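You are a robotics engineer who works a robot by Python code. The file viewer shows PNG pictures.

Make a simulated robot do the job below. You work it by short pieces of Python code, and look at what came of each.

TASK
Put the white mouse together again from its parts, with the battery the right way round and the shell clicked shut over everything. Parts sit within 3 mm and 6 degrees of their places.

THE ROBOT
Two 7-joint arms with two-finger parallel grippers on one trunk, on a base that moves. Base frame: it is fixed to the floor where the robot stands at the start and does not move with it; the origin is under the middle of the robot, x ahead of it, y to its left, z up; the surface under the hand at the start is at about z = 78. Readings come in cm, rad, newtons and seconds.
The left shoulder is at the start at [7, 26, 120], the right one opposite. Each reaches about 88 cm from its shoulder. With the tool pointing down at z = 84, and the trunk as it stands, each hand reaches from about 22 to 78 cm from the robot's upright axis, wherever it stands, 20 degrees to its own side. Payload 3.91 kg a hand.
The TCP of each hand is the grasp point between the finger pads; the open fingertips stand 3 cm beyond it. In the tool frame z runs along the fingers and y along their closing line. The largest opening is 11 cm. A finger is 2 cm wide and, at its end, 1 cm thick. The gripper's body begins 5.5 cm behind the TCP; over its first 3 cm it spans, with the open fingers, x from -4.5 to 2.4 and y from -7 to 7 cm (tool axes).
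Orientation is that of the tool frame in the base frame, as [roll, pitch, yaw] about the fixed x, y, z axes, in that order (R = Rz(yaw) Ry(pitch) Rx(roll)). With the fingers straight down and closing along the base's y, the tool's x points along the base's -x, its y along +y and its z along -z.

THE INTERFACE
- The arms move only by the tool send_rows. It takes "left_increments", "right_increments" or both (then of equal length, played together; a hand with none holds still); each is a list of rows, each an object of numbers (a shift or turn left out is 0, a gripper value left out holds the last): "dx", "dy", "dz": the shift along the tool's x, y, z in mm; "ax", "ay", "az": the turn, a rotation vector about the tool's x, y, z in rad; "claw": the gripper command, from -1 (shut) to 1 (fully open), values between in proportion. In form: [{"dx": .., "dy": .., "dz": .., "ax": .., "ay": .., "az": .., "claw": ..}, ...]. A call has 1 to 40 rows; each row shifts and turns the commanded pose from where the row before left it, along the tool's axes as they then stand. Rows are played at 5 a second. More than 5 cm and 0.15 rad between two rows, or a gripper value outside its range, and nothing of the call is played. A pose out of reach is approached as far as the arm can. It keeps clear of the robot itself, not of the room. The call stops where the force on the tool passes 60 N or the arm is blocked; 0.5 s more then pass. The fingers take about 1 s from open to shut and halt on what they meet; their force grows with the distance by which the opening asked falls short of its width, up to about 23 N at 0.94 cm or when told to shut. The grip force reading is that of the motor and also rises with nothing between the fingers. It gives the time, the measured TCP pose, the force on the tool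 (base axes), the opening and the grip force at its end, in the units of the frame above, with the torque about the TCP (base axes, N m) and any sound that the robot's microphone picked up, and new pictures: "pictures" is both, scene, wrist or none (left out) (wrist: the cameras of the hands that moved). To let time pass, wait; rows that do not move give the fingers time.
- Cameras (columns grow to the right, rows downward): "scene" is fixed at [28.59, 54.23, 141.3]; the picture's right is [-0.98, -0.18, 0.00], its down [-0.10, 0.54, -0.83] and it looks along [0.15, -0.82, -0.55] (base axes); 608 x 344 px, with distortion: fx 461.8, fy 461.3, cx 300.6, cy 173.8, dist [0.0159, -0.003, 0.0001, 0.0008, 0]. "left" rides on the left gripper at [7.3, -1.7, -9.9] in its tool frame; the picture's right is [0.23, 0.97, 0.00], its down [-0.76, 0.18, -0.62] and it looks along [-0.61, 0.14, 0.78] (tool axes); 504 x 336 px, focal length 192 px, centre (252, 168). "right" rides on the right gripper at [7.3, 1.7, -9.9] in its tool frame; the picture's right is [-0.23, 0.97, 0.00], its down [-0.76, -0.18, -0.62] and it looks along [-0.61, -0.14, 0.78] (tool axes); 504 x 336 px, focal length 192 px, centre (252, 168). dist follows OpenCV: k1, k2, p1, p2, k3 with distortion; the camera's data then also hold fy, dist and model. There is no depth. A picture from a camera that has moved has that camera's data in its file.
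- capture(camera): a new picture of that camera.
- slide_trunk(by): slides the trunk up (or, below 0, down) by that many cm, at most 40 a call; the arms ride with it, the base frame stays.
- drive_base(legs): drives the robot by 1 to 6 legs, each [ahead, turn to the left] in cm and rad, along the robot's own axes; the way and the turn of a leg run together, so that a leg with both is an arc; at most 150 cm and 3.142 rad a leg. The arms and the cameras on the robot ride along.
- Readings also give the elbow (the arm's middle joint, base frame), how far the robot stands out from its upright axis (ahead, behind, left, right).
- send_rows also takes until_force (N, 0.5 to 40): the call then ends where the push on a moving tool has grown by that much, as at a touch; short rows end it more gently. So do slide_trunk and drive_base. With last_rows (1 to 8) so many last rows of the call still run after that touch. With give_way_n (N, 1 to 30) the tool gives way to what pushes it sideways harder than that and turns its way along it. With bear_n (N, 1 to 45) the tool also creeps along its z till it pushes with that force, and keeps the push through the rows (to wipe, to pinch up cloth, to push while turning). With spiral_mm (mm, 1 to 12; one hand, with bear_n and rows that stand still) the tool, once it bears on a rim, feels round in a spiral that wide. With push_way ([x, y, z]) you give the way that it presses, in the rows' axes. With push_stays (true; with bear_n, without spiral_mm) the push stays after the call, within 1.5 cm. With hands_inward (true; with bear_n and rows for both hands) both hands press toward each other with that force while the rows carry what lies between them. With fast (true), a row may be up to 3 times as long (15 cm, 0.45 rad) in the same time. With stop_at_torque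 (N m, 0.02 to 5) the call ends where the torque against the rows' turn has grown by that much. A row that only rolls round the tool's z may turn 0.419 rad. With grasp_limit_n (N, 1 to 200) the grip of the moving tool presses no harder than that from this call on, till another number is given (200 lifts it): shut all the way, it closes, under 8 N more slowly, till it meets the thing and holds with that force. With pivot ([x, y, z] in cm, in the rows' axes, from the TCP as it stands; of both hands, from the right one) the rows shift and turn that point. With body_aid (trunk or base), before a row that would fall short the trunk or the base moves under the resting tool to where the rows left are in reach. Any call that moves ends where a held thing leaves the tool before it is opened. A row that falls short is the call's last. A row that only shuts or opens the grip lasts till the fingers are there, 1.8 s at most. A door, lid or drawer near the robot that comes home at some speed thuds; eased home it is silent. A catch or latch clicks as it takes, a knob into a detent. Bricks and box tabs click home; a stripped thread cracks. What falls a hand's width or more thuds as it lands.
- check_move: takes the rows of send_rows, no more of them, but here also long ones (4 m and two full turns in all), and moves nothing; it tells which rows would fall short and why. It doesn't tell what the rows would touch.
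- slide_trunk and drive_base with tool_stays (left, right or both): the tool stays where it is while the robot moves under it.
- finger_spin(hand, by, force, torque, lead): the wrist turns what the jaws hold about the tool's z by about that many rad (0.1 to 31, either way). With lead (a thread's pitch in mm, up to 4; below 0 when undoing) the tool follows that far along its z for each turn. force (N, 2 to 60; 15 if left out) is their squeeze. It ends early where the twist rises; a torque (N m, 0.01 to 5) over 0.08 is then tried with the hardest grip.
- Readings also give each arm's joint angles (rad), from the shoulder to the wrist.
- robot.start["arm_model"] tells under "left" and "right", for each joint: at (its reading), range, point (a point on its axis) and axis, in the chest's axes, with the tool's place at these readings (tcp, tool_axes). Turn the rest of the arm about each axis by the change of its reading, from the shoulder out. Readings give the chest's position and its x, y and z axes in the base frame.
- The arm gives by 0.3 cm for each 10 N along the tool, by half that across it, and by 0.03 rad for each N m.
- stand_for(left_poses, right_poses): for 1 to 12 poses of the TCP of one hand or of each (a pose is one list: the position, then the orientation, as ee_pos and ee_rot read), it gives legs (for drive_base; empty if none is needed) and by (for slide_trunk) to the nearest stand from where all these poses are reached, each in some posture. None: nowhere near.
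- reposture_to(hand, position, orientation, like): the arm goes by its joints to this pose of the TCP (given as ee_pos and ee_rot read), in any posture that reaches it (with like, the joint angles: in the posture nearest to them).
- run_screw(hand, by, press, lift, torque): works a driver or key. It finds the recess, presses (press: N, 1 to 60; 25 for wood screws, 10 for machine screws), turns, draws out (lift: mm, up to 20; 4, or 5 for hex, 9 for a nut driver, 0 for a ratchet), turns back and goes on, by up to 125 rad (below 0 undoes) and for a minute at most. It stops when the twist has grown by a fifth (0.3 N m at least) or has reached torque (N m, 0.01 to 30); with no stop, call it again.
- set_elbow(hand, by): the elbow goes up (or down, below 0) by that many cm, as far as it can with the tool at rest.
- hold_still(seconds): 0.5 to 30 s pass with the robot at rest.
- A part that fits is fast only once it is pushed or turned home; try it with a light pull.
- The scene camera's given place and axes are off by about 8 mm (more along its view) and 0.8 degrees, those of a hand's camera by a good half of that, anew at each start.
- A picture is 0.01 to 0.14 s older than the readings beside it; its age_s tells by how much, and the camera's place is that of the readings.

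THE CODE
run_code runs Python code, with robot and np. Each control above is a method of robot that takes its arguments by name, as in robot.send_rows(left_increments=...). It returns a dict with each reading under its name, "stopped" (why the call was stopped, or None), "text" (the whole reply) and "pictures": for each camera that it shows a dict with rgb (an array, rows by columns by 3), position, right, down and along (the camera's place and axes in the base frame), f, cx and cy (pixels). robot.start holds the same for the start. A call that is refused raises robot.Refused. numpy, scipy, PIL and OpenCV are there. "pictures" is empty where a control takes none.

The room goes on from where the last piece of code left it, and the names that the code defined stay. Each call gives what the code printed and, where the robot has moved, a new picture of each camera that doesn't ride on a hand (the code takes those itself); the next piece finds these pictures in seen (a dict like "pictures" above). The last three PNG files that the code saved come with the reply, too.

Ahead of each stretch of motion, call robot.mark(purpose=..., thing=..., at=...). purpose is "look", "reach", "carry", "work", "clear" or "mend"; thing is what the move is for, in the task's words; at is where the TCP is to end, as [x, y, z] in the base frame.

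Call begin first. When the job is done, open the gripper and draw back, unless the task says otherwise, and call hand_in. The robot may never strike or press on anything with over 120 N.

Request:
begin()

```text
The code runs in /workdir/runs/start0.
time: 0.0
left_ee_pos: [37.51, 9.05, 110.25]
left_ee_rot: [3.141, 0.0, -3.14]
left_ft_force: [-0.2, 0.4, 0.0]
left_ft_torque: [-0.01, 0.01, -0.03]
left_opening: 11.01
left_grip_force: 0.0
left_joint angles: [2.274, 0.258, -1.805, 2.227, -1.103, 0.508, -2.702]
left_elbow: [35.87, 32.91, 143.35]
right_ee_pos: [42.27, -31.71, 102.6]
right_ee_rot: [-3.141, 0.002, -3.141]
right_ft_force: [0.6, 0.3, 0.0]
right_ft_torque: [-0.01, 0.04, -0.01]
right_opening: 10.97
right_grip_force: 0.0
right_joint angles: [2.421, -0.302, 2.512, 2.253, 0.641, 0.305, 3.011]
right_elbow: [33.17, -16.3, 145.82]
trunk travel left (down, up): [-71.0, 23.0]
robot x, y, heading: [0.04, -0.24, 0.005]
stands out: [46.6, 28.4, 40.1, 38.7]
chest position: [-0.07, -0.04, 119.97]
chest axes: [[1.0, 0.0, -0.0002], [0.0, 1.0, 0.0], [0.0002, 0.0, 1.0]]
at 0 s; pictures: scene
```

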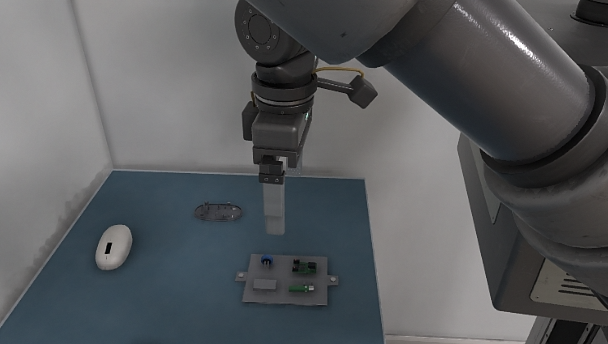

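```python
from PIL import Image
import cv2, json
print(robot.start.keys())
P={}
for c in ['scene','left','right']:
    r=robot.capture(camera=c)
    P[c]=r['pictures'][c]
    print(c,{k:v for k,v in P[c].items() if k!='rgb'})
def sv(a,name,s=2,box=None):
    if box is not None:
        a=a[box[1]:box[3],box[0]:box[2]]
    Image.fromarray(np.ascontiguousarray(a)).resize((int(a.shape[1]*s),int(a.shape[0]*s)),Image.LANCZOS).save(name)
sv(P['scene']['rgb'],'s.png',5,(80,180,360,320))
sv(P['left']['rgb'],'l.png',3)
sv(P['right']['rgb'],'r.png',3)
print(robot.start['arm_model'])
```

```text
dict_keys(['stopped', 'text', 'time', 'left_ee_pos', 'left_ee_rot', 'left_ft_force', 'left_ft_torque', 'left_opening', 'left_grip_force', 'left_joint angles', 'left_elbow', 'right_ee_pos', 'right_ee_rot', 'right_ft_force', 'right_ft_torque', 'right_opening', 'right_grip_force', 'right_joint angles', 'right_elbow', 'trunk travel left (down, up)', 'robot x, y, heading', 'stands out', 'chest position', 'chest axes', 'pictures', 'arm_model'])
scene {'position': array([ 28.59,  54.23, 141.3 ]), 'right': array([-0.9842, -0.177 ,  0.    ]), 'down': array([-0.0977,  0.5434, -0.8337]), 'along': array([ 0.1476, -0.8206, -0.5522]), 'f': 461.8, 'cx': 300.6, 'cy': 173.8, 'fy': 461.3, 'dist': array([ 0.0159, -0.003 ,  0.0001,  0.0008,  0.    ]), 'model': 'radial', 'age_s': 0.031}
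left {'position': array([ 30.28,   7.21, 120.21]), 'right': array([-0.2264,  0.9741,  0.    ]), 'down': array([0.7615, 0.1769, 0.6235]), 'along': array([ 0.6074,  0.1412, -0.7817]), 'f': 191.9, 'cx': 252.0, 'cy': 168.0, 'age_s': 0.02}
right {'position': array([ 34.67, -29.81, 112.6 ]), 'right': array([ 2.269e-01,  9.739e-01, -6.000e-04]), 'down': array([ 0.7626, -0.1772,  0.6222]), 'along': array([ 0.6059, -0.1416, -0.7828]), 'f': 191.9, 'cx': 252.0, 'cy': 168.0, 'age_s': 0.019}
{'left': {'at': [2.27486, 0.25901, -1.80432, 2.22721, -1.10287, 0.50754, -2.70177], 'range': [[-1.15192, 2.96706], [-0.40143, 2.56563], [-2.56563, 2.56563], [0.03491, 2.51327], [-1.46608, 1.46608], [-2.00713, 2.00713], [-3.00197, 3.00197]], 'point': [[6.98, 18.78, 0.01], [6.98, 26.02, 0.01], [15.34, 28.92, 7.11], [35.91, 32.79, 23.64], [34.18, 10.73, 16.01], [37.59, 9.12, 9.24], [37.59, 9.12, 3.74]], 'axis': [[0.0, -1.0, 0.0], [-0.6474, 0.0, 0.7621], [-0.7367, -0.2562, -0.6258], [0.5847, 0.2237, -0.7798], [-0.7909, 0.371, -0.4866], [0.4248, 0.9053, -0.0002], [-0.0005, 0.0005, 1.0]], 'slides': [False, False, False, False, False, False, False], 'tcp': [37.6, 9.11, -9.76], 'tool_axes': [[-1.0, -0.0011, -0.0005], [-0.0011, 1.0, -0.0005], [0.0005, -0.0005, -1.0]]}, 'right': {'at': [2.42007, -0.30229, 2.5117, 2.25409, 0.64071, 0.30613, 3.00999], 'range': [[-1.15192, 2.96706], [-0.40143, 2.56563], [-2.56563, 2.56563], [0.03491, 2.51327], [-1.46608, 1.46608], [-2.00713, 2.00713], [-3.00197, 3.00197]], 'point': [[6.98, -18.78, 0.01], [6.98, -26.01, 0.01], [14.14, -22.63, 8.15], [33.08, -16.49, 25.89], [39.78, -31.36, 9.09], [42.1, -31.66, 1.7], [42.11, -31.66, -3.8]], 'axis': [[0.0, -1.0, 0.0], [0.7509, 0.0, -0.6605], [0.6305, 0.2977, 0.7168], [0.2834, 0.7714, -0.5697], [0.9452, -0.1241, 0.3021], [0.1302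, 0.9915, 0.0001], [0.0009, 0.0, -1.0]], 'slides': [False, False, False, False, False, False, False], 'tcp': [42.12, -31.66, -17.3], 'tool_axes': [[-1.0, -0.0011, -0.0009], [-0.0011, 1.0, 0.0], [0.0009, 0.0, -1.0]]}}
at 0 s; pictures: s.png, l.png, r.png
```

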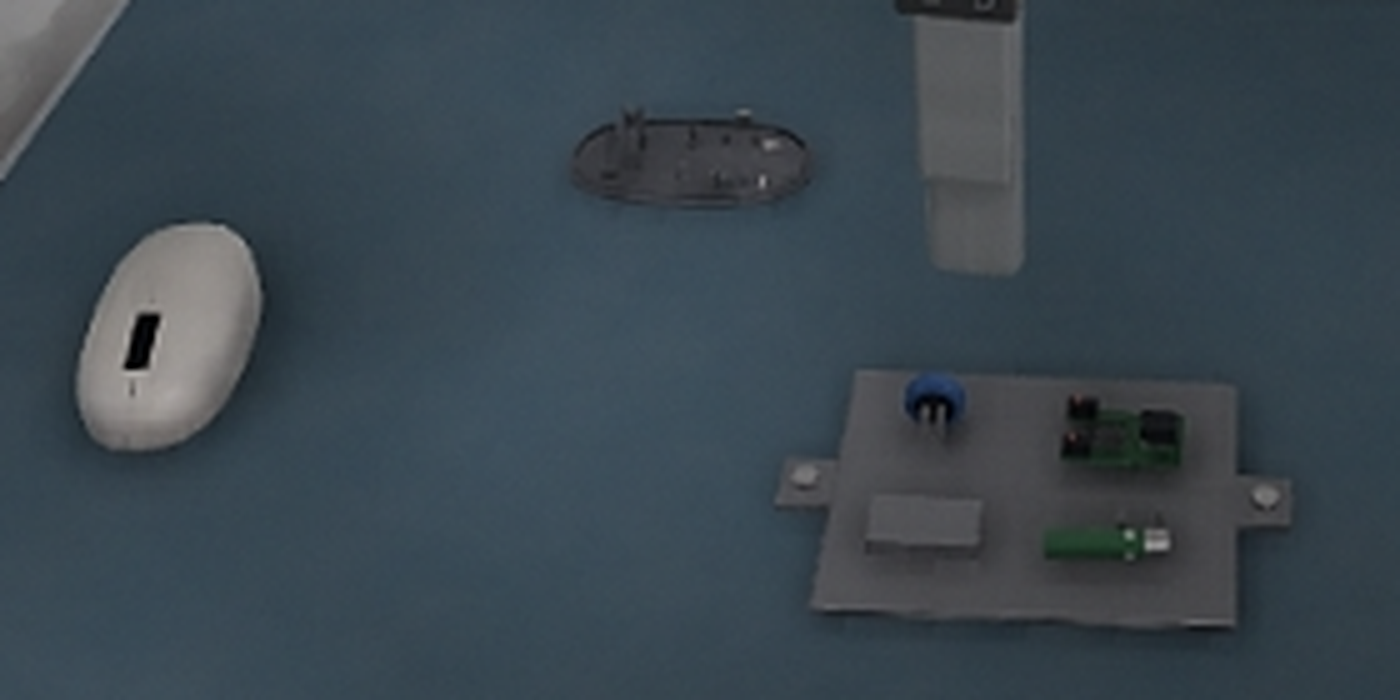

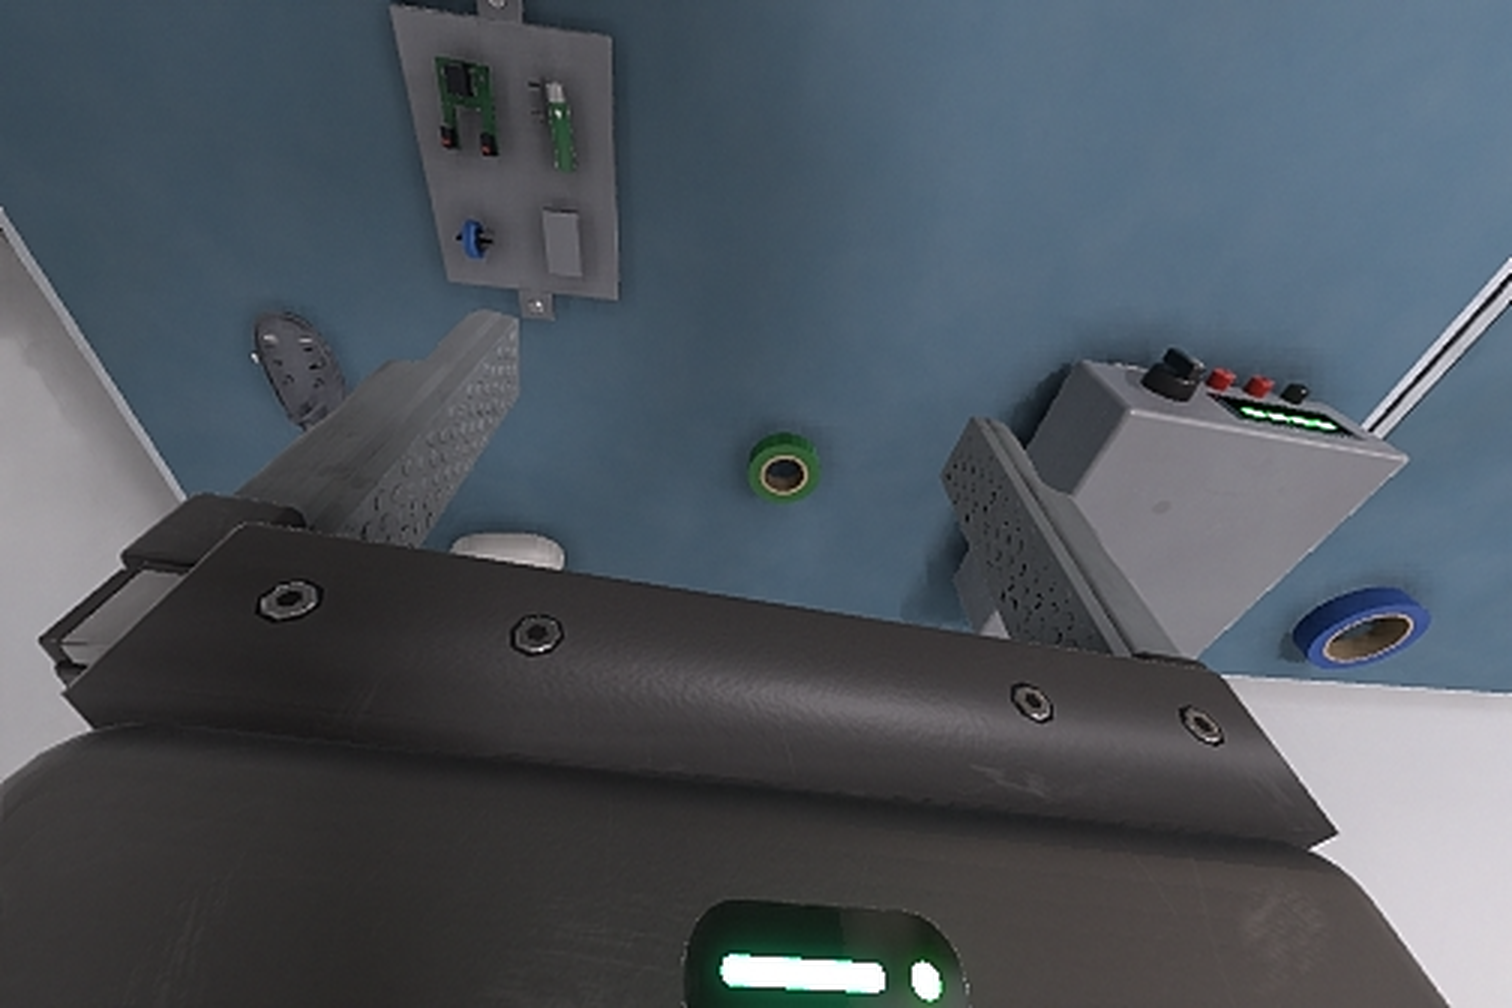

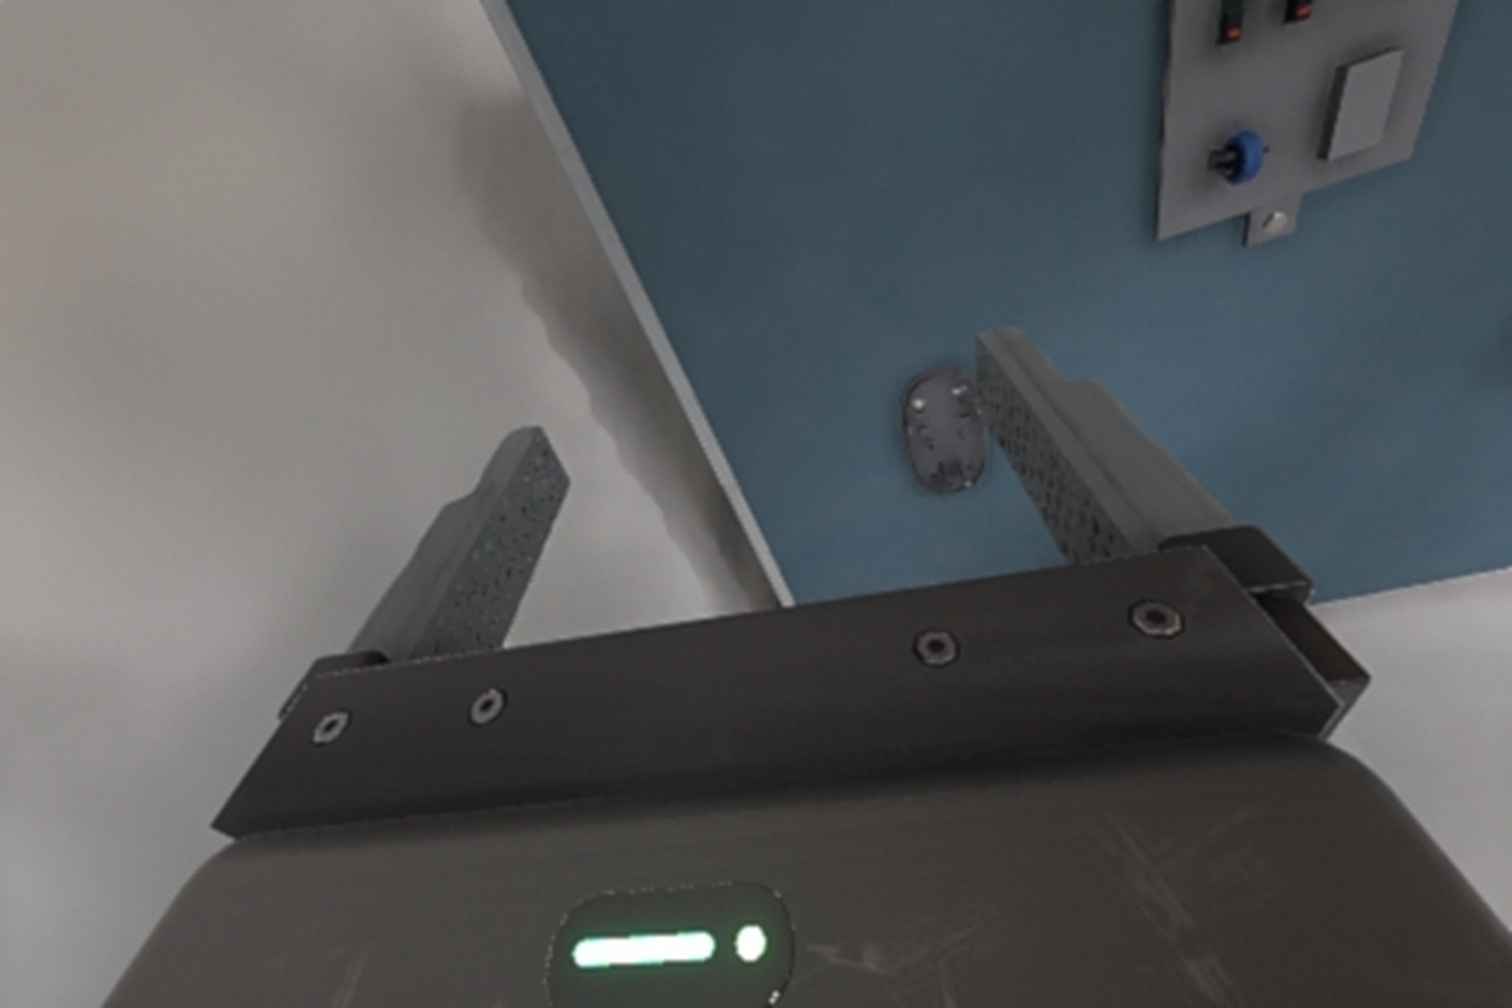

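```python
from scipy.spatial.transform import Rotation as Rot
def avg(c,n=8):
    ps=[robot.capture(camera=c)['pictures'][c] for _ in range(n)]
    p=dict(ps[-1]); p['rgbf']=np.mean([q['rgb'].astype(float) for q in ps],0); p['rgb']=np.clip(p['rgbf']+.5,0,255).astype(np.uint8)
    return p
def ray(p,u,v):
    if 'dist' in p:
        K=np.array([[p['f'],0,p['cx']],[0,p['fy'],p['cy']],[0,0,1]])
        x,y=cv2.undistortPoints(np.array([[[u,v]]],float),K,np.array(p['dist']))[0,0]
    else: x,y=(u-p['cx'])/p['f'],(v-p['cy'])/p['f']
    d=np.array(p['along'])+x*np.array(p['right'])+y*np.array(p['down'])
    return np.array(p['position'],float),d/np.linalg.norm(d)
def onz(p,u,v,z):
    o,d=ray(p,u,v); return o+d*(z-o[2])/d[2]
def tri(*obs):
    A=np.zeros((3,3));b=np.zeros(3);R=[]
    for p,u,v in obs:
        o,d=ray(p,u,v);M=np.eye(3)-np.outer(d,d);A+=M;b+=M@o;R.append((o,M))
    X=np.linalg.solve(A,b)
    return X.round(2),[round(float(np.linalg.norm(M@(X-o))),2) for o,M in R]
def proj(p,X):
    X=np.atleast_2d(X)-p['position']
    z=X@p['along'];x=X@p['right']/z;y=X@p['down']/z
    return np.c_[x*p['f']+p['cx'],y*p.get('fy',p['f'])+p['cy']]
def zoom(p,name,box,s=8,gain=1.0,grid=True):
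    a=p.get('rgbf',p['rgb'].astype(float))[box[1]:box[3],box[0]:box[2]]
    a=np.clip(a*gain,0,255).astype(np.float32)
    a=cv2.resize(a,None,fx=s,fy=s,interpolation=cv2.INTER_CUBIC)
    a=np.ascontiguousarray(np.clip(a,0,255).astype(np.uint8))
    if grid:
        for u in range((box[0]//10+1)*10,box[2],10):
            x=int((u-box[0]+.5)*s);cv2.line(a,(x,0),(x,8),(255,255,0),1);cv2.putText(a,str(u),(x-12,20),0,.4,(255,255,0),1)
        for v in range((box[1]//10+1)*10,box[3],10):
            y=int((v-box[1]+.5)*s);cv2.line(a,(0,y),(8,y),(255,255,0),1);cv2.putText(a,str(v),(10,y+4),0,.4,(255,255,0),1)
    if name: Image.fromarray(a).save(name)
    return a
S0=avg('scene');L0=avg('left');R0=avg('right')
print(np.abs(S0['rgbf']-P['scene']['rgb']).mean())
zoom(S0,'s.png',(228,245,348,312),12,1.7)
zoom(L0,'l.png',(120,0,220,110),10,1.5)
zoom(R0,'r.png',(290,110,345,170),16,1.7)
print('screw',tri((S0,240.6,275),(L0,178.8,101.5),(R0,424.8,73)))
print('wheel',tri((S0,266.6,260),(L0,157.3,79.5),(R0,414.3,52)))
print('base',tri((S0,218,212),(R0,314.3,142.6)))
for n,uv in dict(pcb=(304,267),bat=(301,288),blk=(264.6,284),shell=(113,248)).items(): print(n,onz(S0,*uv,79.5))
```

```text
0.6699176914397185
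screw (array([48.99, -4.28, 78.32]), [1.42, 1.0, 0.79])
wheel (array([44.85, -7.82, 79.76]), [1.44, 1.1, 0.73])
base (array([ 59.81, -21.67,  77.18]), [1.21, 1.21])
pcb [38.93971738 -6.85547786 79.5       ]
bat [38.58347254 -1.70119283 79.5       ]
blk [45.12532999 -1.47691031 79.5       ]
shell [76.425641   -5.37737361 79.5       ]
at 0 s; pictures: s.png, l.png, r.png
```

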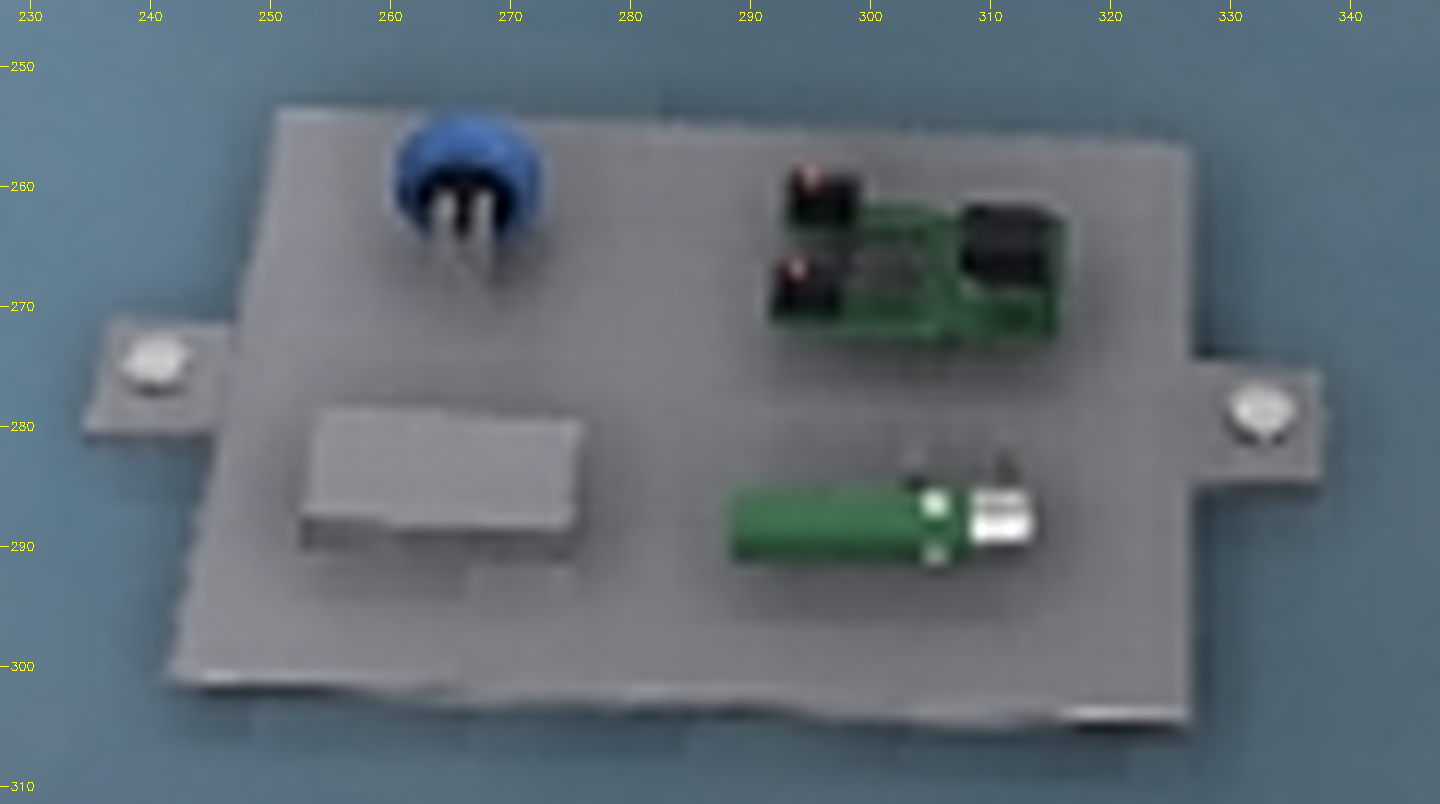

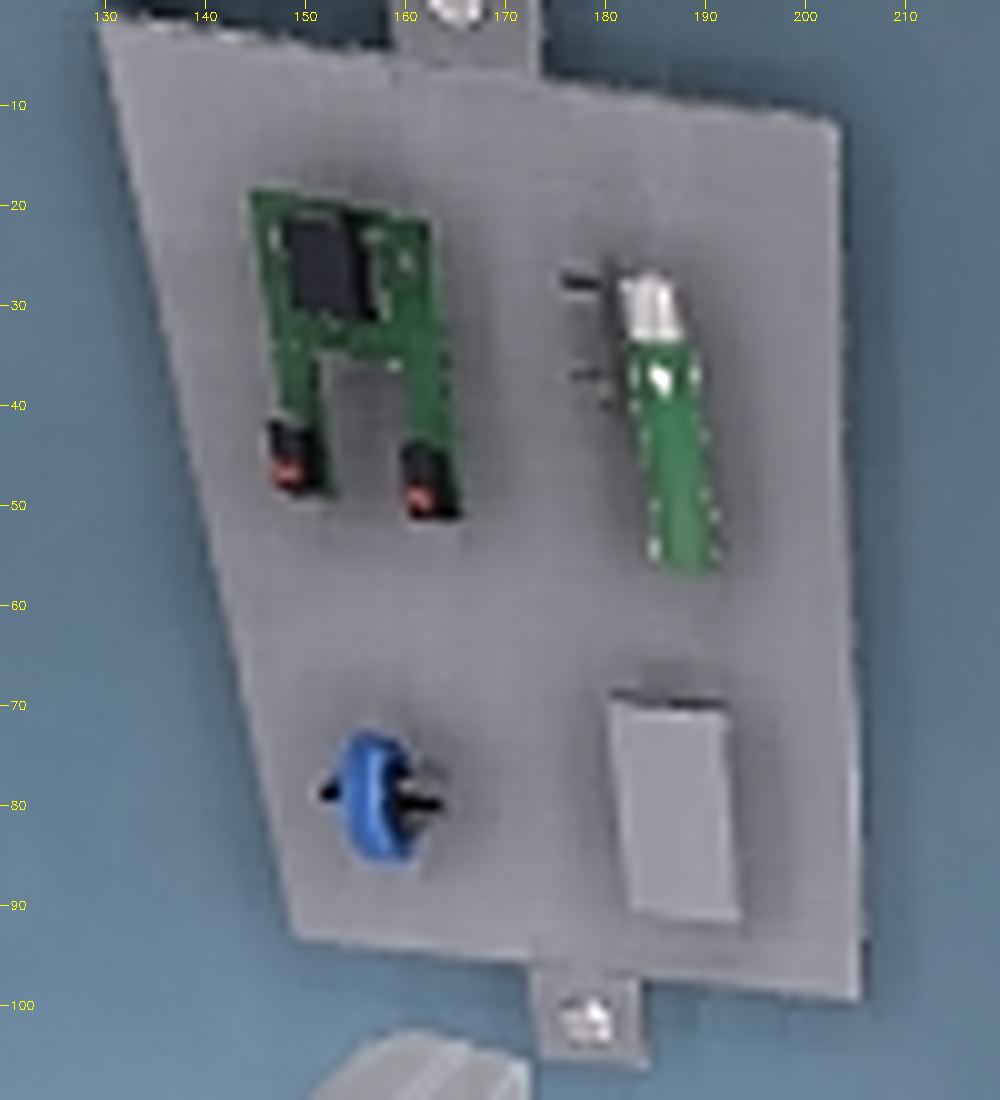

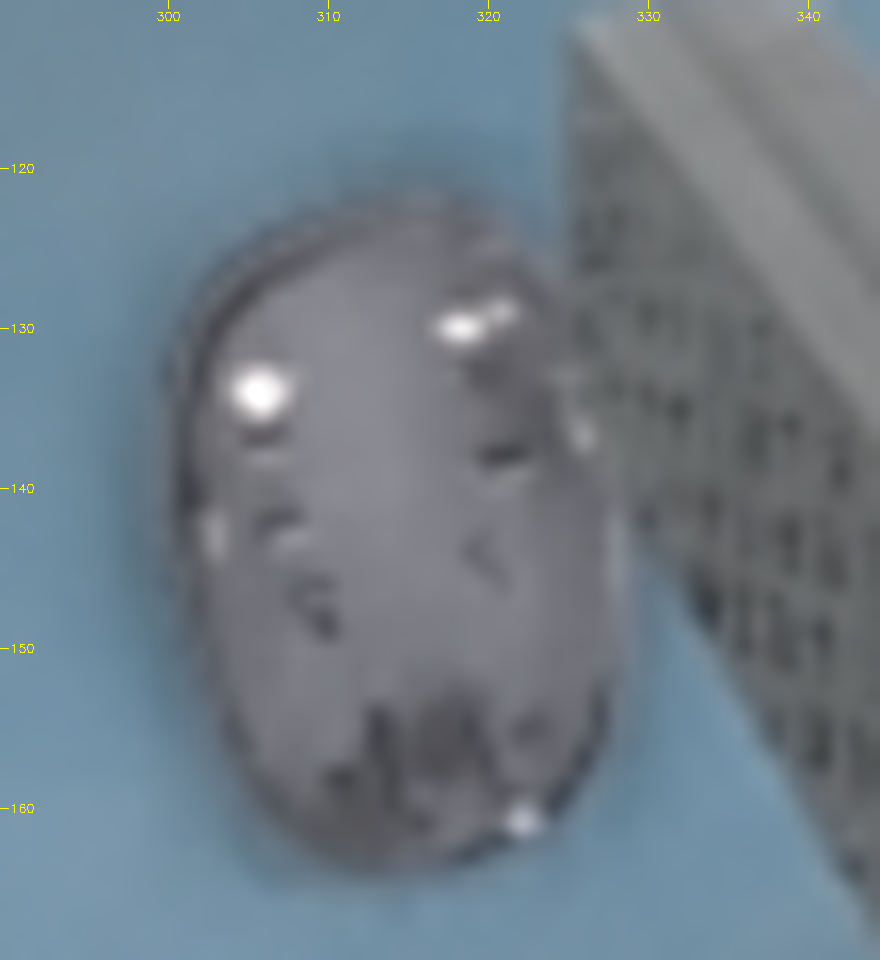

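```python
print('screw',tri((L0,178.3,101.5),(R0,424.8,73)), onz(L0,178.3,101.5,78.5), onz(R0,424.8,73,78.5), onz(S0,240.4,274.5,78.5))
print('wheel',tri((L0,157.3,79.5),(R0,414.3,52)))
print('base',onz(R0,314.3,142.6,78.3),onz(S0,218,212,78.3))
print('contacts',onz(R0,305.7,134,79),onz(R0,318.5,130,79),'forks',onz(R0,316.5,156,78.3))
print('pcb',onz(L0,155,35,79.5),'bat',onz(L0,186,42,80),'shell',onz(L0,169,180,79),'tape',onz(L0,261,157,79.5))
print('table edge',onz(S0,365,180,78),onz(S0,383,340,78),onz(S0,112,170,78),onz(S0,0,325,78))
def Rdown(yaw): # yaw=0: tool x along -X
    return (Rot.from_euler('z',yaw)*Rot.from_matrix(np.diag([-1,1,-1.]))).as_matrix()
def pose(p,yaw): return list(map(float,p))+list(map(float,Rot.from_matrix(Rdown(yaw)).as_euler('xyz')))
ps=[pose([38,-7,82],0),pose([45,-7,82],0),pose([37,-1,82],0),pose([58,-21,81.5],0),pose([58,-21,90],0),pose([55,-21,82],np.pi/2),pose([55,-21,82],-np.pi/2),pose([74,-5,81.5],np.pi/2),pose([74,-5,90],np.pi/2)]
print(robot.stand_for(left_poses=ps))
print(robot.stand_for(right_poses=ps))
zoom(S0,'s.png',(185,192,255,232),18,1.9)
zoom(L0,'l.png',(70,95,130,150),16,1.6)
zoom(R0,'r.png',(380,0,500,90),10,1.7)
```

```text
screw (array([47.84, -4.81, 79.46]), [0.02, 0.02]) [48.27487235 -5.08896063 78.5       ] [48.18963106 -4.09222522 78.5       ] [50.36647581 -3.86321945 78.5       ]
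wheel (array([43.83, -8.26, 80.93]), [0.04, 0.04])
base [ 57.60503234 -21.9606833   78.3       ] [ 60.58859553 -21.21904823  78.3       ]
contacts [ 54.76816104 -23.70377088  79.        ] [ 54.45141548 -21.24592395  79.        ] forks [ 61.14803592 -21.59625661  78.3       ]
pcb [36.78869999 -8.68000174 79.5       ] bat [36.5345804  -3.25440232 80.        ] shell [72.05759002 -7.71863858 79.        ] tape [57.82696316 16.01220088 79.5       ]
table edge [ 29.61532399 -39.91921449  78.        ] [23.94570074  5.41189477 78.        ] [ 92.39933049 -33.16419094  78.        ] [86.43641889 13.56367644 78.        ]
{'stopped': None, 'text': 'legs: [[7.5, 0.0], [0.0, -0.524]]\nby: 0.0', 'legs': [[7.5, 0.0], [0.0, -0.524]], 'by': 0.0, 'pictures': {}}
{'stopped': None, 'text': 'legs: [[0.0, 0.321], [23.72, 0.0], [0.0, -0.321]]\nby: 10.0', 'legs': [[0.0, 0.321], [23.72, 0.0], [0.0, -0.321]], 'by': 10.0, 'pictures': {}}
at 0 s; pictures: scene, s.png, l.png, r.png
```

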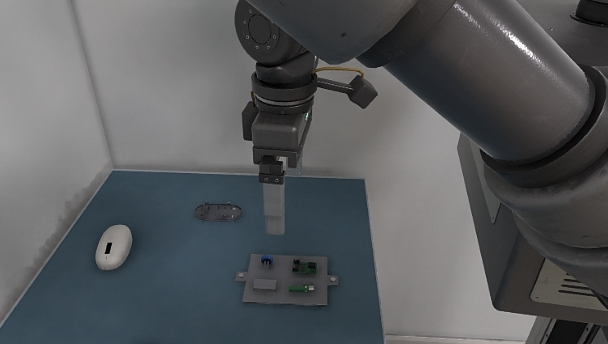

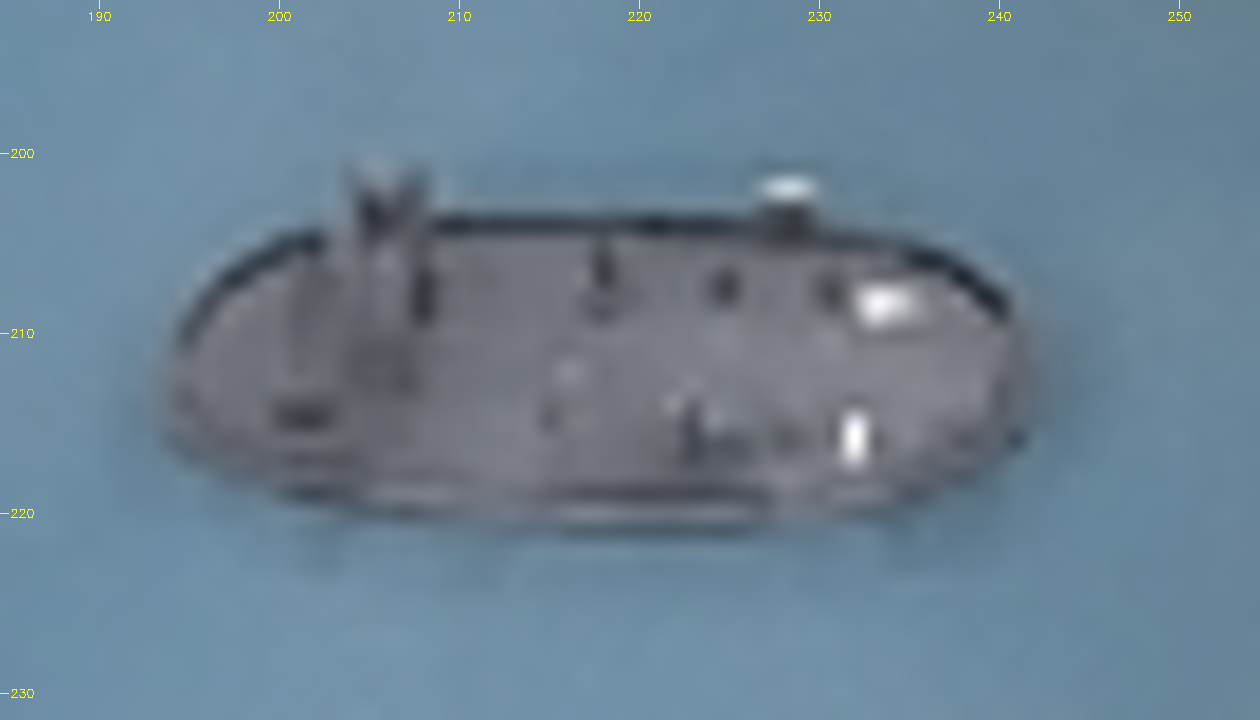

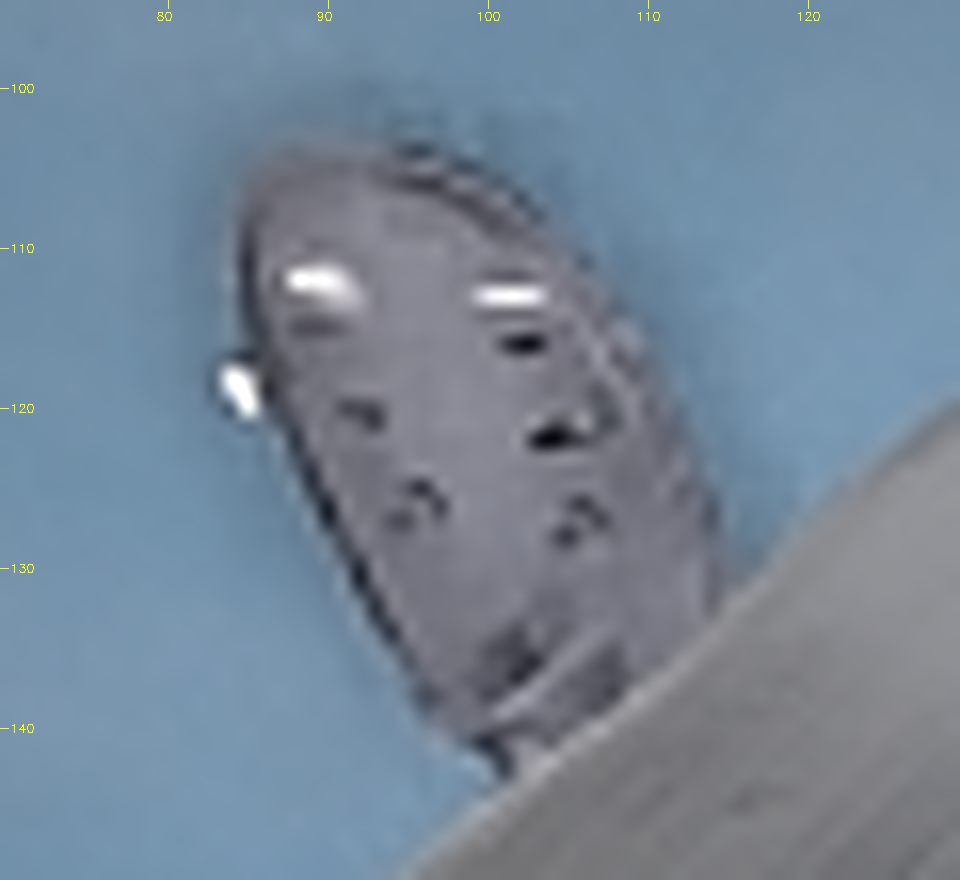

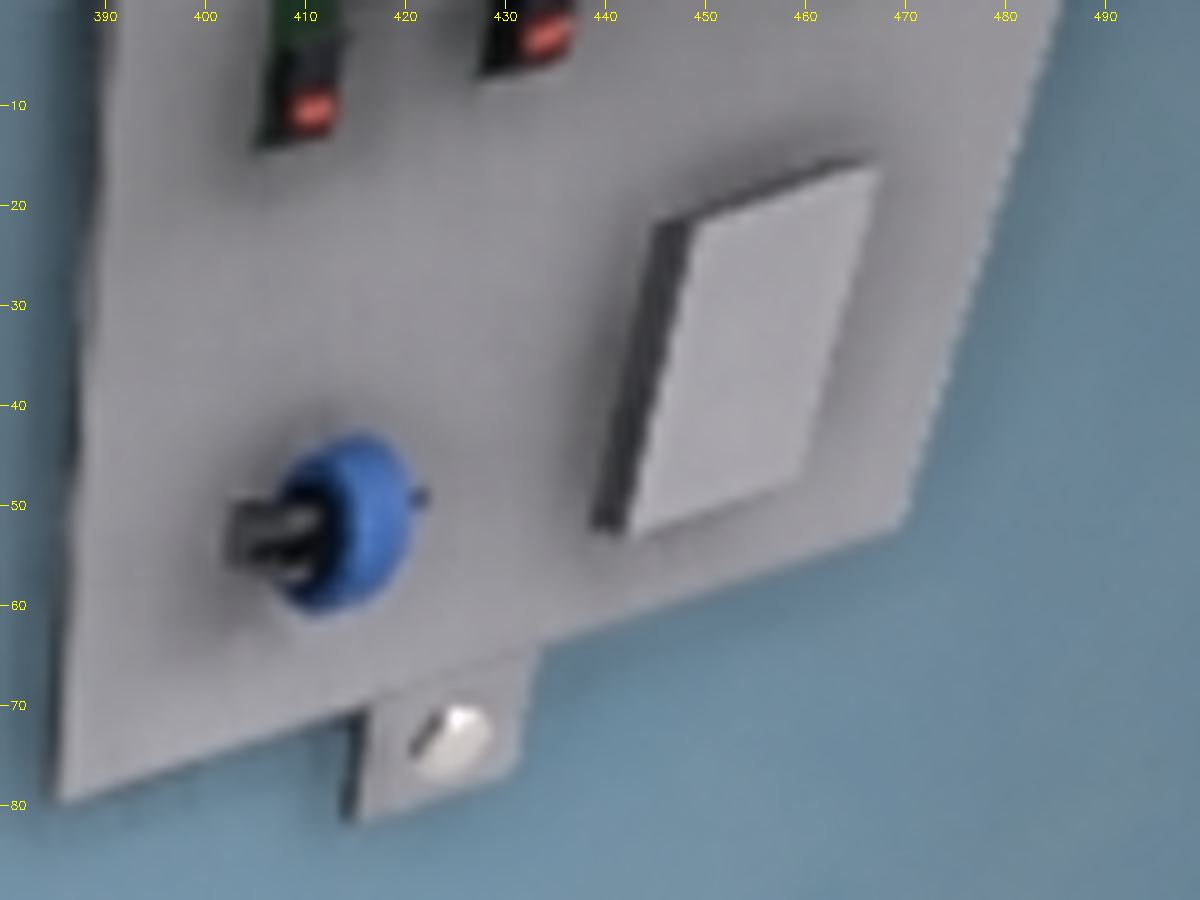

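```python
zoom(S0,'s.png',(360,290,560,344),7,1.5)
for uv in [(390,336),(450,339),(520,342)]: print(onz(S0,*uv,0).round(1),onz(S0,*uv,8).round(1))
W=[([36.8,-8.7,82],.12),([44,-8,83],1.69),([36.5,-3.3,82],.12),([58,-22,81.5],.12),([58,-22,90],.12),([60,-22,82],1.69),([55,-22,81.5],1.69),([72,-7.7,81.5],1.69),([72,-7.7,90],1.69)]
def rel(W,a,t):
    x,y=(a*np.sin(t)/t,a*(1-np.cos(t))/t)
    Rz=Rot.from_euler('z',-t).as_matrix()
    return [pose(Rz@(np.array(p)-[x,y,0]),w-t) for p,w in W]
for a,t in [(7,-.22),(8,-.2),(9,-.15),(5,-.22),(10,-.22)]:
    print(a,t,robot.stand_for(left_poses=rel(W,a,t))['text'].replace('\n',' '))
```

```text
[ 15.8 -56.9   0. ] [ 16.5 -50.6   8. ]
[ -5.4 -59.5   0. ] [ -3.4 -53.1   8. ]
[-29.7 -62.7   0. ] [-26.4 -56.1   8. ]
7 -0.22 legs: [[0.0, -0.785], [10.61, 0.0], [0.0, 0.785]] by: 0.0
8 -0.2 legs: [[7.5, 0.0], [0.0, -0.262]] by: 0.0
9 -0.15 legs: [[0.0, -0.785], [10.61, 0.0], [0.0, 0.785]] by: 0.0
5 -0.22 legs: [[0.0, -0.785], [10.61, 0.0], [0.0, 0.785]] by: 0.0
10 -0.22 legs: [[7.5, 0.0]] by: 0.0
at 0 s; pictures: scene, s.png
```

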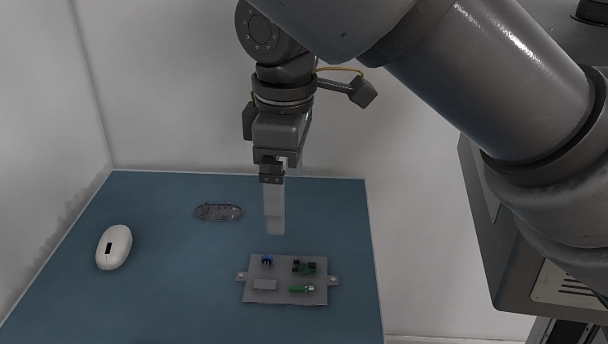

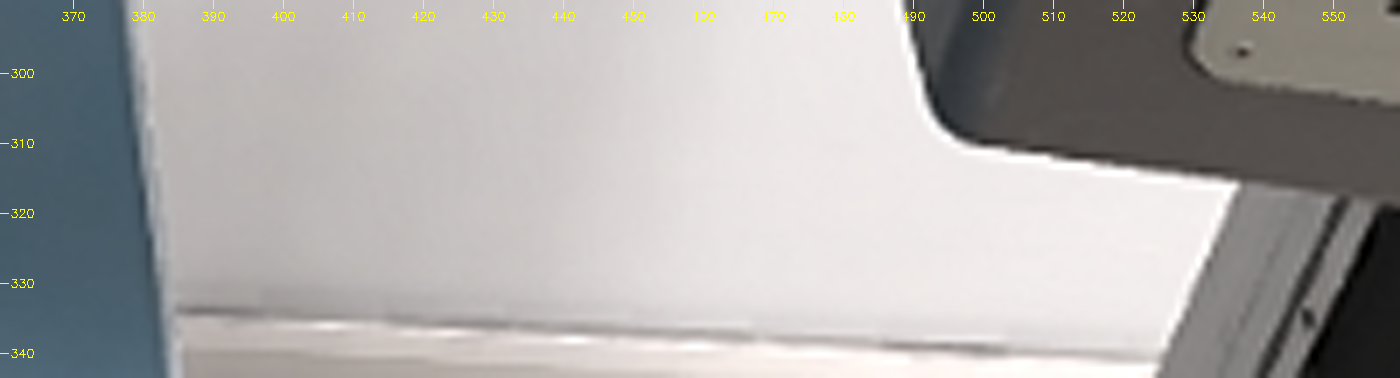

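```python
def Rof(r): return Rot.from_euler('xyz',r).as_matrix()
def mkrows(p0,R0_,poses):
    rows=[];p=np.array(p0,float);R=R0_
    for q in poses:
        d=R.T@(np.array(q[0])-p)*10;a=Rot.from_matrix(R.T@q[1]).as_rotvec()
        r=dict(dx=d[0],dy=d[1],dz=d[2],ax=a[0],ay=a[1],az=a[2])
        if len(q)>2 and q[2] is not None: r['claw']=q[2]
        rows.append({k:float(v) for k,v in r.items()});p=np.array(q[0],float);R=q[1]
    return rows
st=robot.start
for h in ['right','left']:
  for p,w in W:
    rows=mkrows(st[h+'_ee_pos'],Rof(st[h+'_ee_rot']),[(p,Rdown(w))])
    print(h,p,w,robot.check_move(**{h+'_increments':rows})['text'].replace('\n',' '))
```

```text
right [36.8, -8.7, 82] 0.12 right hand would fall short: row 1 (row 1: joint 3, 7 at its end (1 is at the shoulder); short by 30.3 cm and 0.122 rad; another posture of the arm reaches the last pose; with body_aid the robot looks for a place from which the rows are in reach)
right [44, -8, 83] 1.69 right hand would fall short: row 1 (row 1: the arm would meet the robot's body; short by 29.3 cm and 1.606 rad; another posture of the arm reaches the last pose; with body_aid the robot looks for a place from which the rows are in reach)
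right [36.5, -3.3, 82] 0.12 right hand would fall short: row 1 (row 1: joint 3, 7 at its end (1 is at the shoulder); short by 34.5 cm and 0.105 rad; another posture of the arm reaches the last pose; with body_aid the robot looks for a place from which the rows are in reach)
right [58, -22, 81.5] 0.12 right hand would fall short: row 1 (row 1: joint 3, 7 at its end (1 is at the shoulder); short by 27.0 cm and 0.122 rad; another posture of the arm reaches the last pose; with body_aid the robot looks for a place from which the rows are in reach)
right [58, -22, 90] 0.12 right hand would fall short: row 1 (row 1: joint 3, 7 at its end (1 is at the shoulder); short by 21.9 cm and 0.105 rad; another posture of the arm reaches the last pose; with body_aid the robot looks for a place from which the rows are in reach)
right [60, -22, 82] 1.69 every row is in reach
right [55, -22, 81.5] 1.69 right hand would fall short: row 1 (row 1: the arm would meet the robot's body; short by 19.6 cm and 1.257 rad; another posture of the arm reaches the last pose; with body_aid the robot looks for a place from which the rows are in reach)
right [72, -7.7, 81.5] 1.69 right hand would fall short: row 1 (row 1: the arm would meet the robot's body; short by 41.1 cm and 1.588 rad; the last pose is in reach with the trunk moved by -5.0 cm; with body_aid the robot looks for a place from which the rows are in reach)
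right [72, -7.7, 90] 1.69 right hand would fall short: row 1 (row 1: the arm would meet the robot's body; short by 38.1 cm and 1.606 rad; another posture of the arm reaches the last pose; with body_aid the robot looks for a place from which the rows are in reach)
left [36.8, -8.7, 82] 0.12 every row is in reach
left [44, -8, 83] 1.69 every row is in reach
left [36.5, -3.3, 82] 0.12 every row is in reach
left [58, -22, 81.5] 0.12 left hand would fall short: row 1 (row 1: joint 2, 7 at its end (1 is at the shoulder); short by 15.5 cm and 0.035 rad; no clear posture reaches the last pose from here; with body_aid the robot looks for a place from which the rows are in reach)
left [58, -22, 90] 0.12 left hand would fall short: row 1 (row 1: joint 2, 7 at its end (1 is at the shoulder); short by 13.8 cm and 0.052 rad; no clear posture reaches the last pose from here; it does with the tool turned by [-0.332, -0.419, 0.0] rad about the base axes; with body_aid the robot looks for a place from which the rows are in reach)
left [60, -22, 82] 1.69 left hand would fall short: row 1 (row 1: joint 2 at its end (1 is at the shoulder); short by 15.3 cm and 0.541 rad; no clear posture reaches the last pose from here; with body_aid the robot looks for a place from which the rows are in reach)
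left [55, -22, 81.5] 1.69 left hand would fall short: row 1 (row 1: joint 2, 5 at its end (1 is at the shoulder); short by 12.6 cm and 0.454 rad; no clear posture reaches the last pose from here; it does with the tool turned by [-0.332, -0.419, 0.0] rad about the base axes; with body_aid the robot looks for a place from which the rows are in reach)
left [72, -7.7, 81.5] 1.69 left hand would fall short: row 1 (row 1: joint 2, 3 at its end (1 is at the shoulder); short by 11.8 cm and 0.419 rad; no clear posture reaches the last pose from here; it does with the base 20.0 cm ahead and 0.0 to the left; with body_aid the robot looks for a place from which the rows are in reach)
left [72, -7.7, 90] 1.69 left hand would fall short: row 1 (row 1: joint 2, 3 at its end (1 is at the shoulder); short by 10.1 cm and 0.384 rad; no clear posture reaches the last pose from here; it does with the base 20.0 cm ahead and 0.0 to the left; with body_aid the robot looks for a place from which the rows are in reach)
at 0 s; pictures: scene
```

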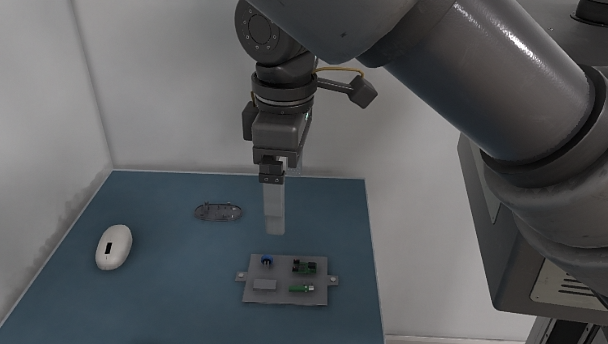

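```python
from scipy.optimize import least_squares, minimize
AM=robot.start['arm_model']
def rod(a,t):
    K=np.array([[0,-a[2],a[1]],[a[2],0,-a[0]],[-a[1],a[0],0]]);return np.eye(3)+np.sin(t)*K+(1-np.cos(t))*K@K
MM={h:dict(at=np.array(m['at']),rg=np.array(m['range']),pt=np.array(m['point']),ax=np.array(m['axis'])/np.linalg.norm(m['axis'],axis=1)[:,None],tcp=np.array(m['tcp']),R=Rot.from_matrix(np.array(m['tool_axes']).T).as_matrix()) for h,m in AM.items()}
def fk(h,q):
    m=MM[h];R=np.eye(3);t=np.zeros(3);pts=[];axs=[]
    for i in range(7):
        pts.append(R@m['pt'][i]+t);axs.append(R@m['ax'][i])
        Ri=rod(m['ax'][i],q[i]-m['at'][i]);t=t+R@(m['pt'][i]-Ri@m['pt'][i]);R=R@Ri
    return R@m['tcp']+t,R@m['R'],np.array(pts),np.array(axs)
def ik(h,p,R,q0,n=80,center=.15):
    m=MM[h];q=np.array(q0,float);lo,hi=m['rg'].T
    for it in range(n):
        x,Rx,pts,axs=fk(h,q)
        e=np.r_[(p-x)/30,cv2.Rodrigues(R@Rx.T)[0].ravel()]
        J=np.r_[np.cross(axs,x-pts).T/30,axs.T]
        Ji=J.T@np.linalg.inv(J@J.T+1e-3*np.eye(6))
        g=np.exp(-(q-lo)/.25)-np.exp(-(hi-q)/.25)
        dq=Ji@e+(np.eye(7)-Ji@J)@g*(center*4 if it<n-12 else 0)
        q=np.clip(q+dq*min(1,.4/(np.abs(dq).max()+1e-9)),lo,hi)
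    return q,np.linalg.norm(e),np.minimum(q-lo,hi-q).min()
rng=np.random.default_rng(0)
ch=np.array([0,0,120.])
def fams(h,p,R,N=40):
    out=[]
    for _ in range(N):
        q,e,mg=ik(h,p,R,rng.uniform(*MM[h]['rg'].T))
        if e<2e-3 and all(np.abs(q-o[0]).max()>.5 for o in out): out.append((q,mg))
    return out
np.set_printoptions(precision=2,suppress=True,linewidth=160)
import time
t0=time.time()
for off in [0,np.pi]:
  print('yaw off',off)
  for q,mg in fams('right',np.array([57,-22,82])-ch,Rdown(.12+off)):
    print(q,round(mg,2),'elbow',fk('right',q)[2][3]+ch)
  print(' tray')
  for q,mg in fams('right',np.array([36.5,-4,82])-ch,Rdown(.12+off)):
    print(q,round(mg,2),'elbow',fk('right',q)[2][3]+ch)
print(time.time()-t0)
```

```text
yaw off 0
[ 1.58  0.39 -2.04  1.43 -1.11  0.07  2.5 ] 0.35 elbow [ 43.   -37.97 118.8 ]
 tray
[ 1.66 -0.05 -2.16  2.02 -1.   -0.16 -2.84] 0.16 elbow [ 44.67 -21.7  121.59]
yaw off 3.141592653589793
[ 1.6   0.38 -2.09  1.44 -1.07  0.09 -0.61] 0.4 elbow [ 43.12 -37.64 119.56]
 tray
[ 1.61 -0.02 -2.09  2.02 -1.07 -0.18  0.29] 0.38 elbow [ 44.8  -22.64 120.08]
2.2498767375946045
at 0 s; pictures: none, as the robot has not moved
```

```python
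def follow(h,q,p1,w0,w1,ch=ch,n=20,Rc=np.eye(3)):
    p0=fk(h,q)[0];p1=Rc.T@(np.array(p1)-ch);worst=(0,9)
    for s in np.linspace(0,1,n+1)[1:]:
        q,e,mg=ik(h,p0+(p1-p0)*s,Rc.T@Rdown(w0+(w1-w0)*s),q,n=30)
        worst=(max(worst[0],e),min(worst[1],mg))
    return q,e,mg,worst
for off in [0,np.pi]:
    q=MM['right']['at'];w=0
    print('off',off)
    for p,w1 in [([57,-22,88],.12),([36.8,-8.7,83],.12),([58,-22,81.5],.12),([44,-8,83],.12),([60,-22,82],.12),([36.5,-3.3,82],.12),([55,-22,81.5],1.69),([72,-7.7,81.5],1.69),([57,-22,82],.12)]:
        q,e,mg,wo=follow('right',q,p,w,w1+off);w=w1+off
        print(p,round(w,2),q,round(e,3),round(mg,2),np.round(wo,2),fk('right',q)[2][3]+ch)
for p in ([57,-22,82],[36.5,-4,82],[66,-7.7,82]):
  print(p)
  for q,mg in fams('right',np.array(p)-ch,Rdown(.12+np.pi),200):
    print(q,round(mg,2),'elbow',fk('right',q)[2][3]+ch)
```

```text
off 0
[57, -22, 88] 0.12 [ 2.   -0.33  2.57  1.61  0.53  0.4   3.  ] 0.449 0.0 [0.45 0.  ] [ 41.12 -15.42 132.83]
[36.8, -8.7, 83] 0.12 [ 1.98 -0.4   2.57  2.34  0.6  -0.29  3.  ] 0.743 0.0 [0.74 0.  ] [ 40.61 -12.78 131.66]
[58, -22, 81.5] 0.12 [ 1.85 -0.29  2.57  1.48  0.46  0.39  3.  ] 0.519 0.0 [0.52 0.  ] [ 43.01 -16.91 127.78]
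[44, -8, 83] 0.12 [ 2.02 -0.4   2.57  2.11  0.54 -0.03  3.  ] 0.816 0.0 [0.82 0.  ] [ 40.02 -12.78 133.24]
[60, -22, 82] 0.12 [ 1.85 -0.26  2.57  1.4   0.44  0.47  3.  ] 0.555 0.0 [0.55 0.  ] [ 43.29 -18.06 127.74]
[36.5, -3.3, 82] 0.12 [ 1.98 -0.4   2.57  2.35  0.58 -0.3   3.  ] 0.944 0.0 [0.94 0.  ] [ 40.6  -12.78 131.68]
[55, -22, 81.5] 1.69 [ 1.78 -0.4   2.52  1.59  0.71  0.18  1.89] 0.068 0.0 [0.07 0.  ] [ 42.25 -12.88 125.03]
[72, -7.7, 81.5] 1.69 [ 1.3  -0.21  2.57  0.03  0.04  1.38  1.78] 0.629 0.0 [0.63 0.  ] [ 42.28 -19.95 107.4 ]
[57, -22, 82] 0.12 [ 1.87 -0.31  2.57  1.53  0.47  0.35  3.  ] 0.495 0.0 [0.5 0. ] [ 42.71 -16.22 128.33]
off 3.141592653589793
[57, -22, 88] 3.26 [ 1.91 -0.4   2.5   1.59  0.78  0.29  0.33] 0.064 0.0 [0.06 0.  ] [ 41.36 -12.93 129.42]
[36.8, -8.7, 83] 3.26 [ 1.98 -0.4   2.57  2.36  0.6  -0.34  0.44] 0.971 0.0 [0.97 0.  ] [ 40.6  -12.78 131.67]
[58, -22, 81.5] 3.26 [ 1.72 -0.4   2.42  1.44  0.8   0.23  0.42] 0.06 0.0 [0.06 0.  ] [ 42.56 -13.11 123.08]
[44, -8, 83] 3.26 [ 1.98 -0.4   2.57  2.1   0.6  -0.11  0.47] 0.885 0.0 [0.89 0.  ] [ 40.53 -12.78 131.88]
[60, -22, 82] 3.26 [ 1.69 -0.4   2.35  1.33  0.87  0.27  0.49] 0.038 0.0 [0.04 0.  ] [ 42.68 -13.25 122.05]
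[36.5, -3.3, 82] 3.26 [ 1.98 -0.4   2.57  2.4   0.56 -0.39  0.64] 1.272 0.0 [1.27 0.  ] [ 40.58 -12.78 131.74]
[55, -22, 81.5] 4.83 [ 1.78 -0.4   2.52  1.59  0.71  0.18 -1.25] 0.07 0.0 [0.07 0.  ] [ 42.26 -12.89 125.01]
[72, -7.7, 81.5] 4.83 [ 1.3  -0.21  2.57  0.03  0.04  1.38 -1.37] 0.629 0.0 [0.63 0.  ] [ 42.28 -19.95 107.41]
[57, -22, 82] 3.26 [ 1.76 -0.4   2.46  1.5   0.77  0.22  0.38] 0.066 0.0 [0.22 0.  ] [ 42.41 -13.02 124.22]
[57, -22, 82]
[ 1.6   0.38 -2.09  1.44 -1.07  0.09 -0.61] 0.4 elbow [ 43.12 -37.64 119.56]
[36.5, -4, 82]
[ 1.61 -0.02 -2.09  2.02 -1.07 -0.18  0.29] 0.38 elbow [ 44.8  -22.64 120.08]
[66, -7.7, 82]
[ 1.01 -0.18 -0.05  0.58 -1.01 -1.63 -2.08] 0.22 elbow [ 40.19 -19.14 102.94]
[ 1.51 -0.21 -2.37  0.56 -1.03  0.6  -0.73] 0.2 elbow [ 43.37 -16.17 115.51]
[ 1.46 -0.36  2.23  0.42  1.13  0.58  1.23] 0.04 elbow [ 42.8  -14.91 114.07]
[ 0.94 -0.3  -0.33  0.68  0.87 -1.7   2.58] 0.1 elbow [ 37.72 -13.99 101.25]
at 0 s; pictures: none, as the robot has not moved
```

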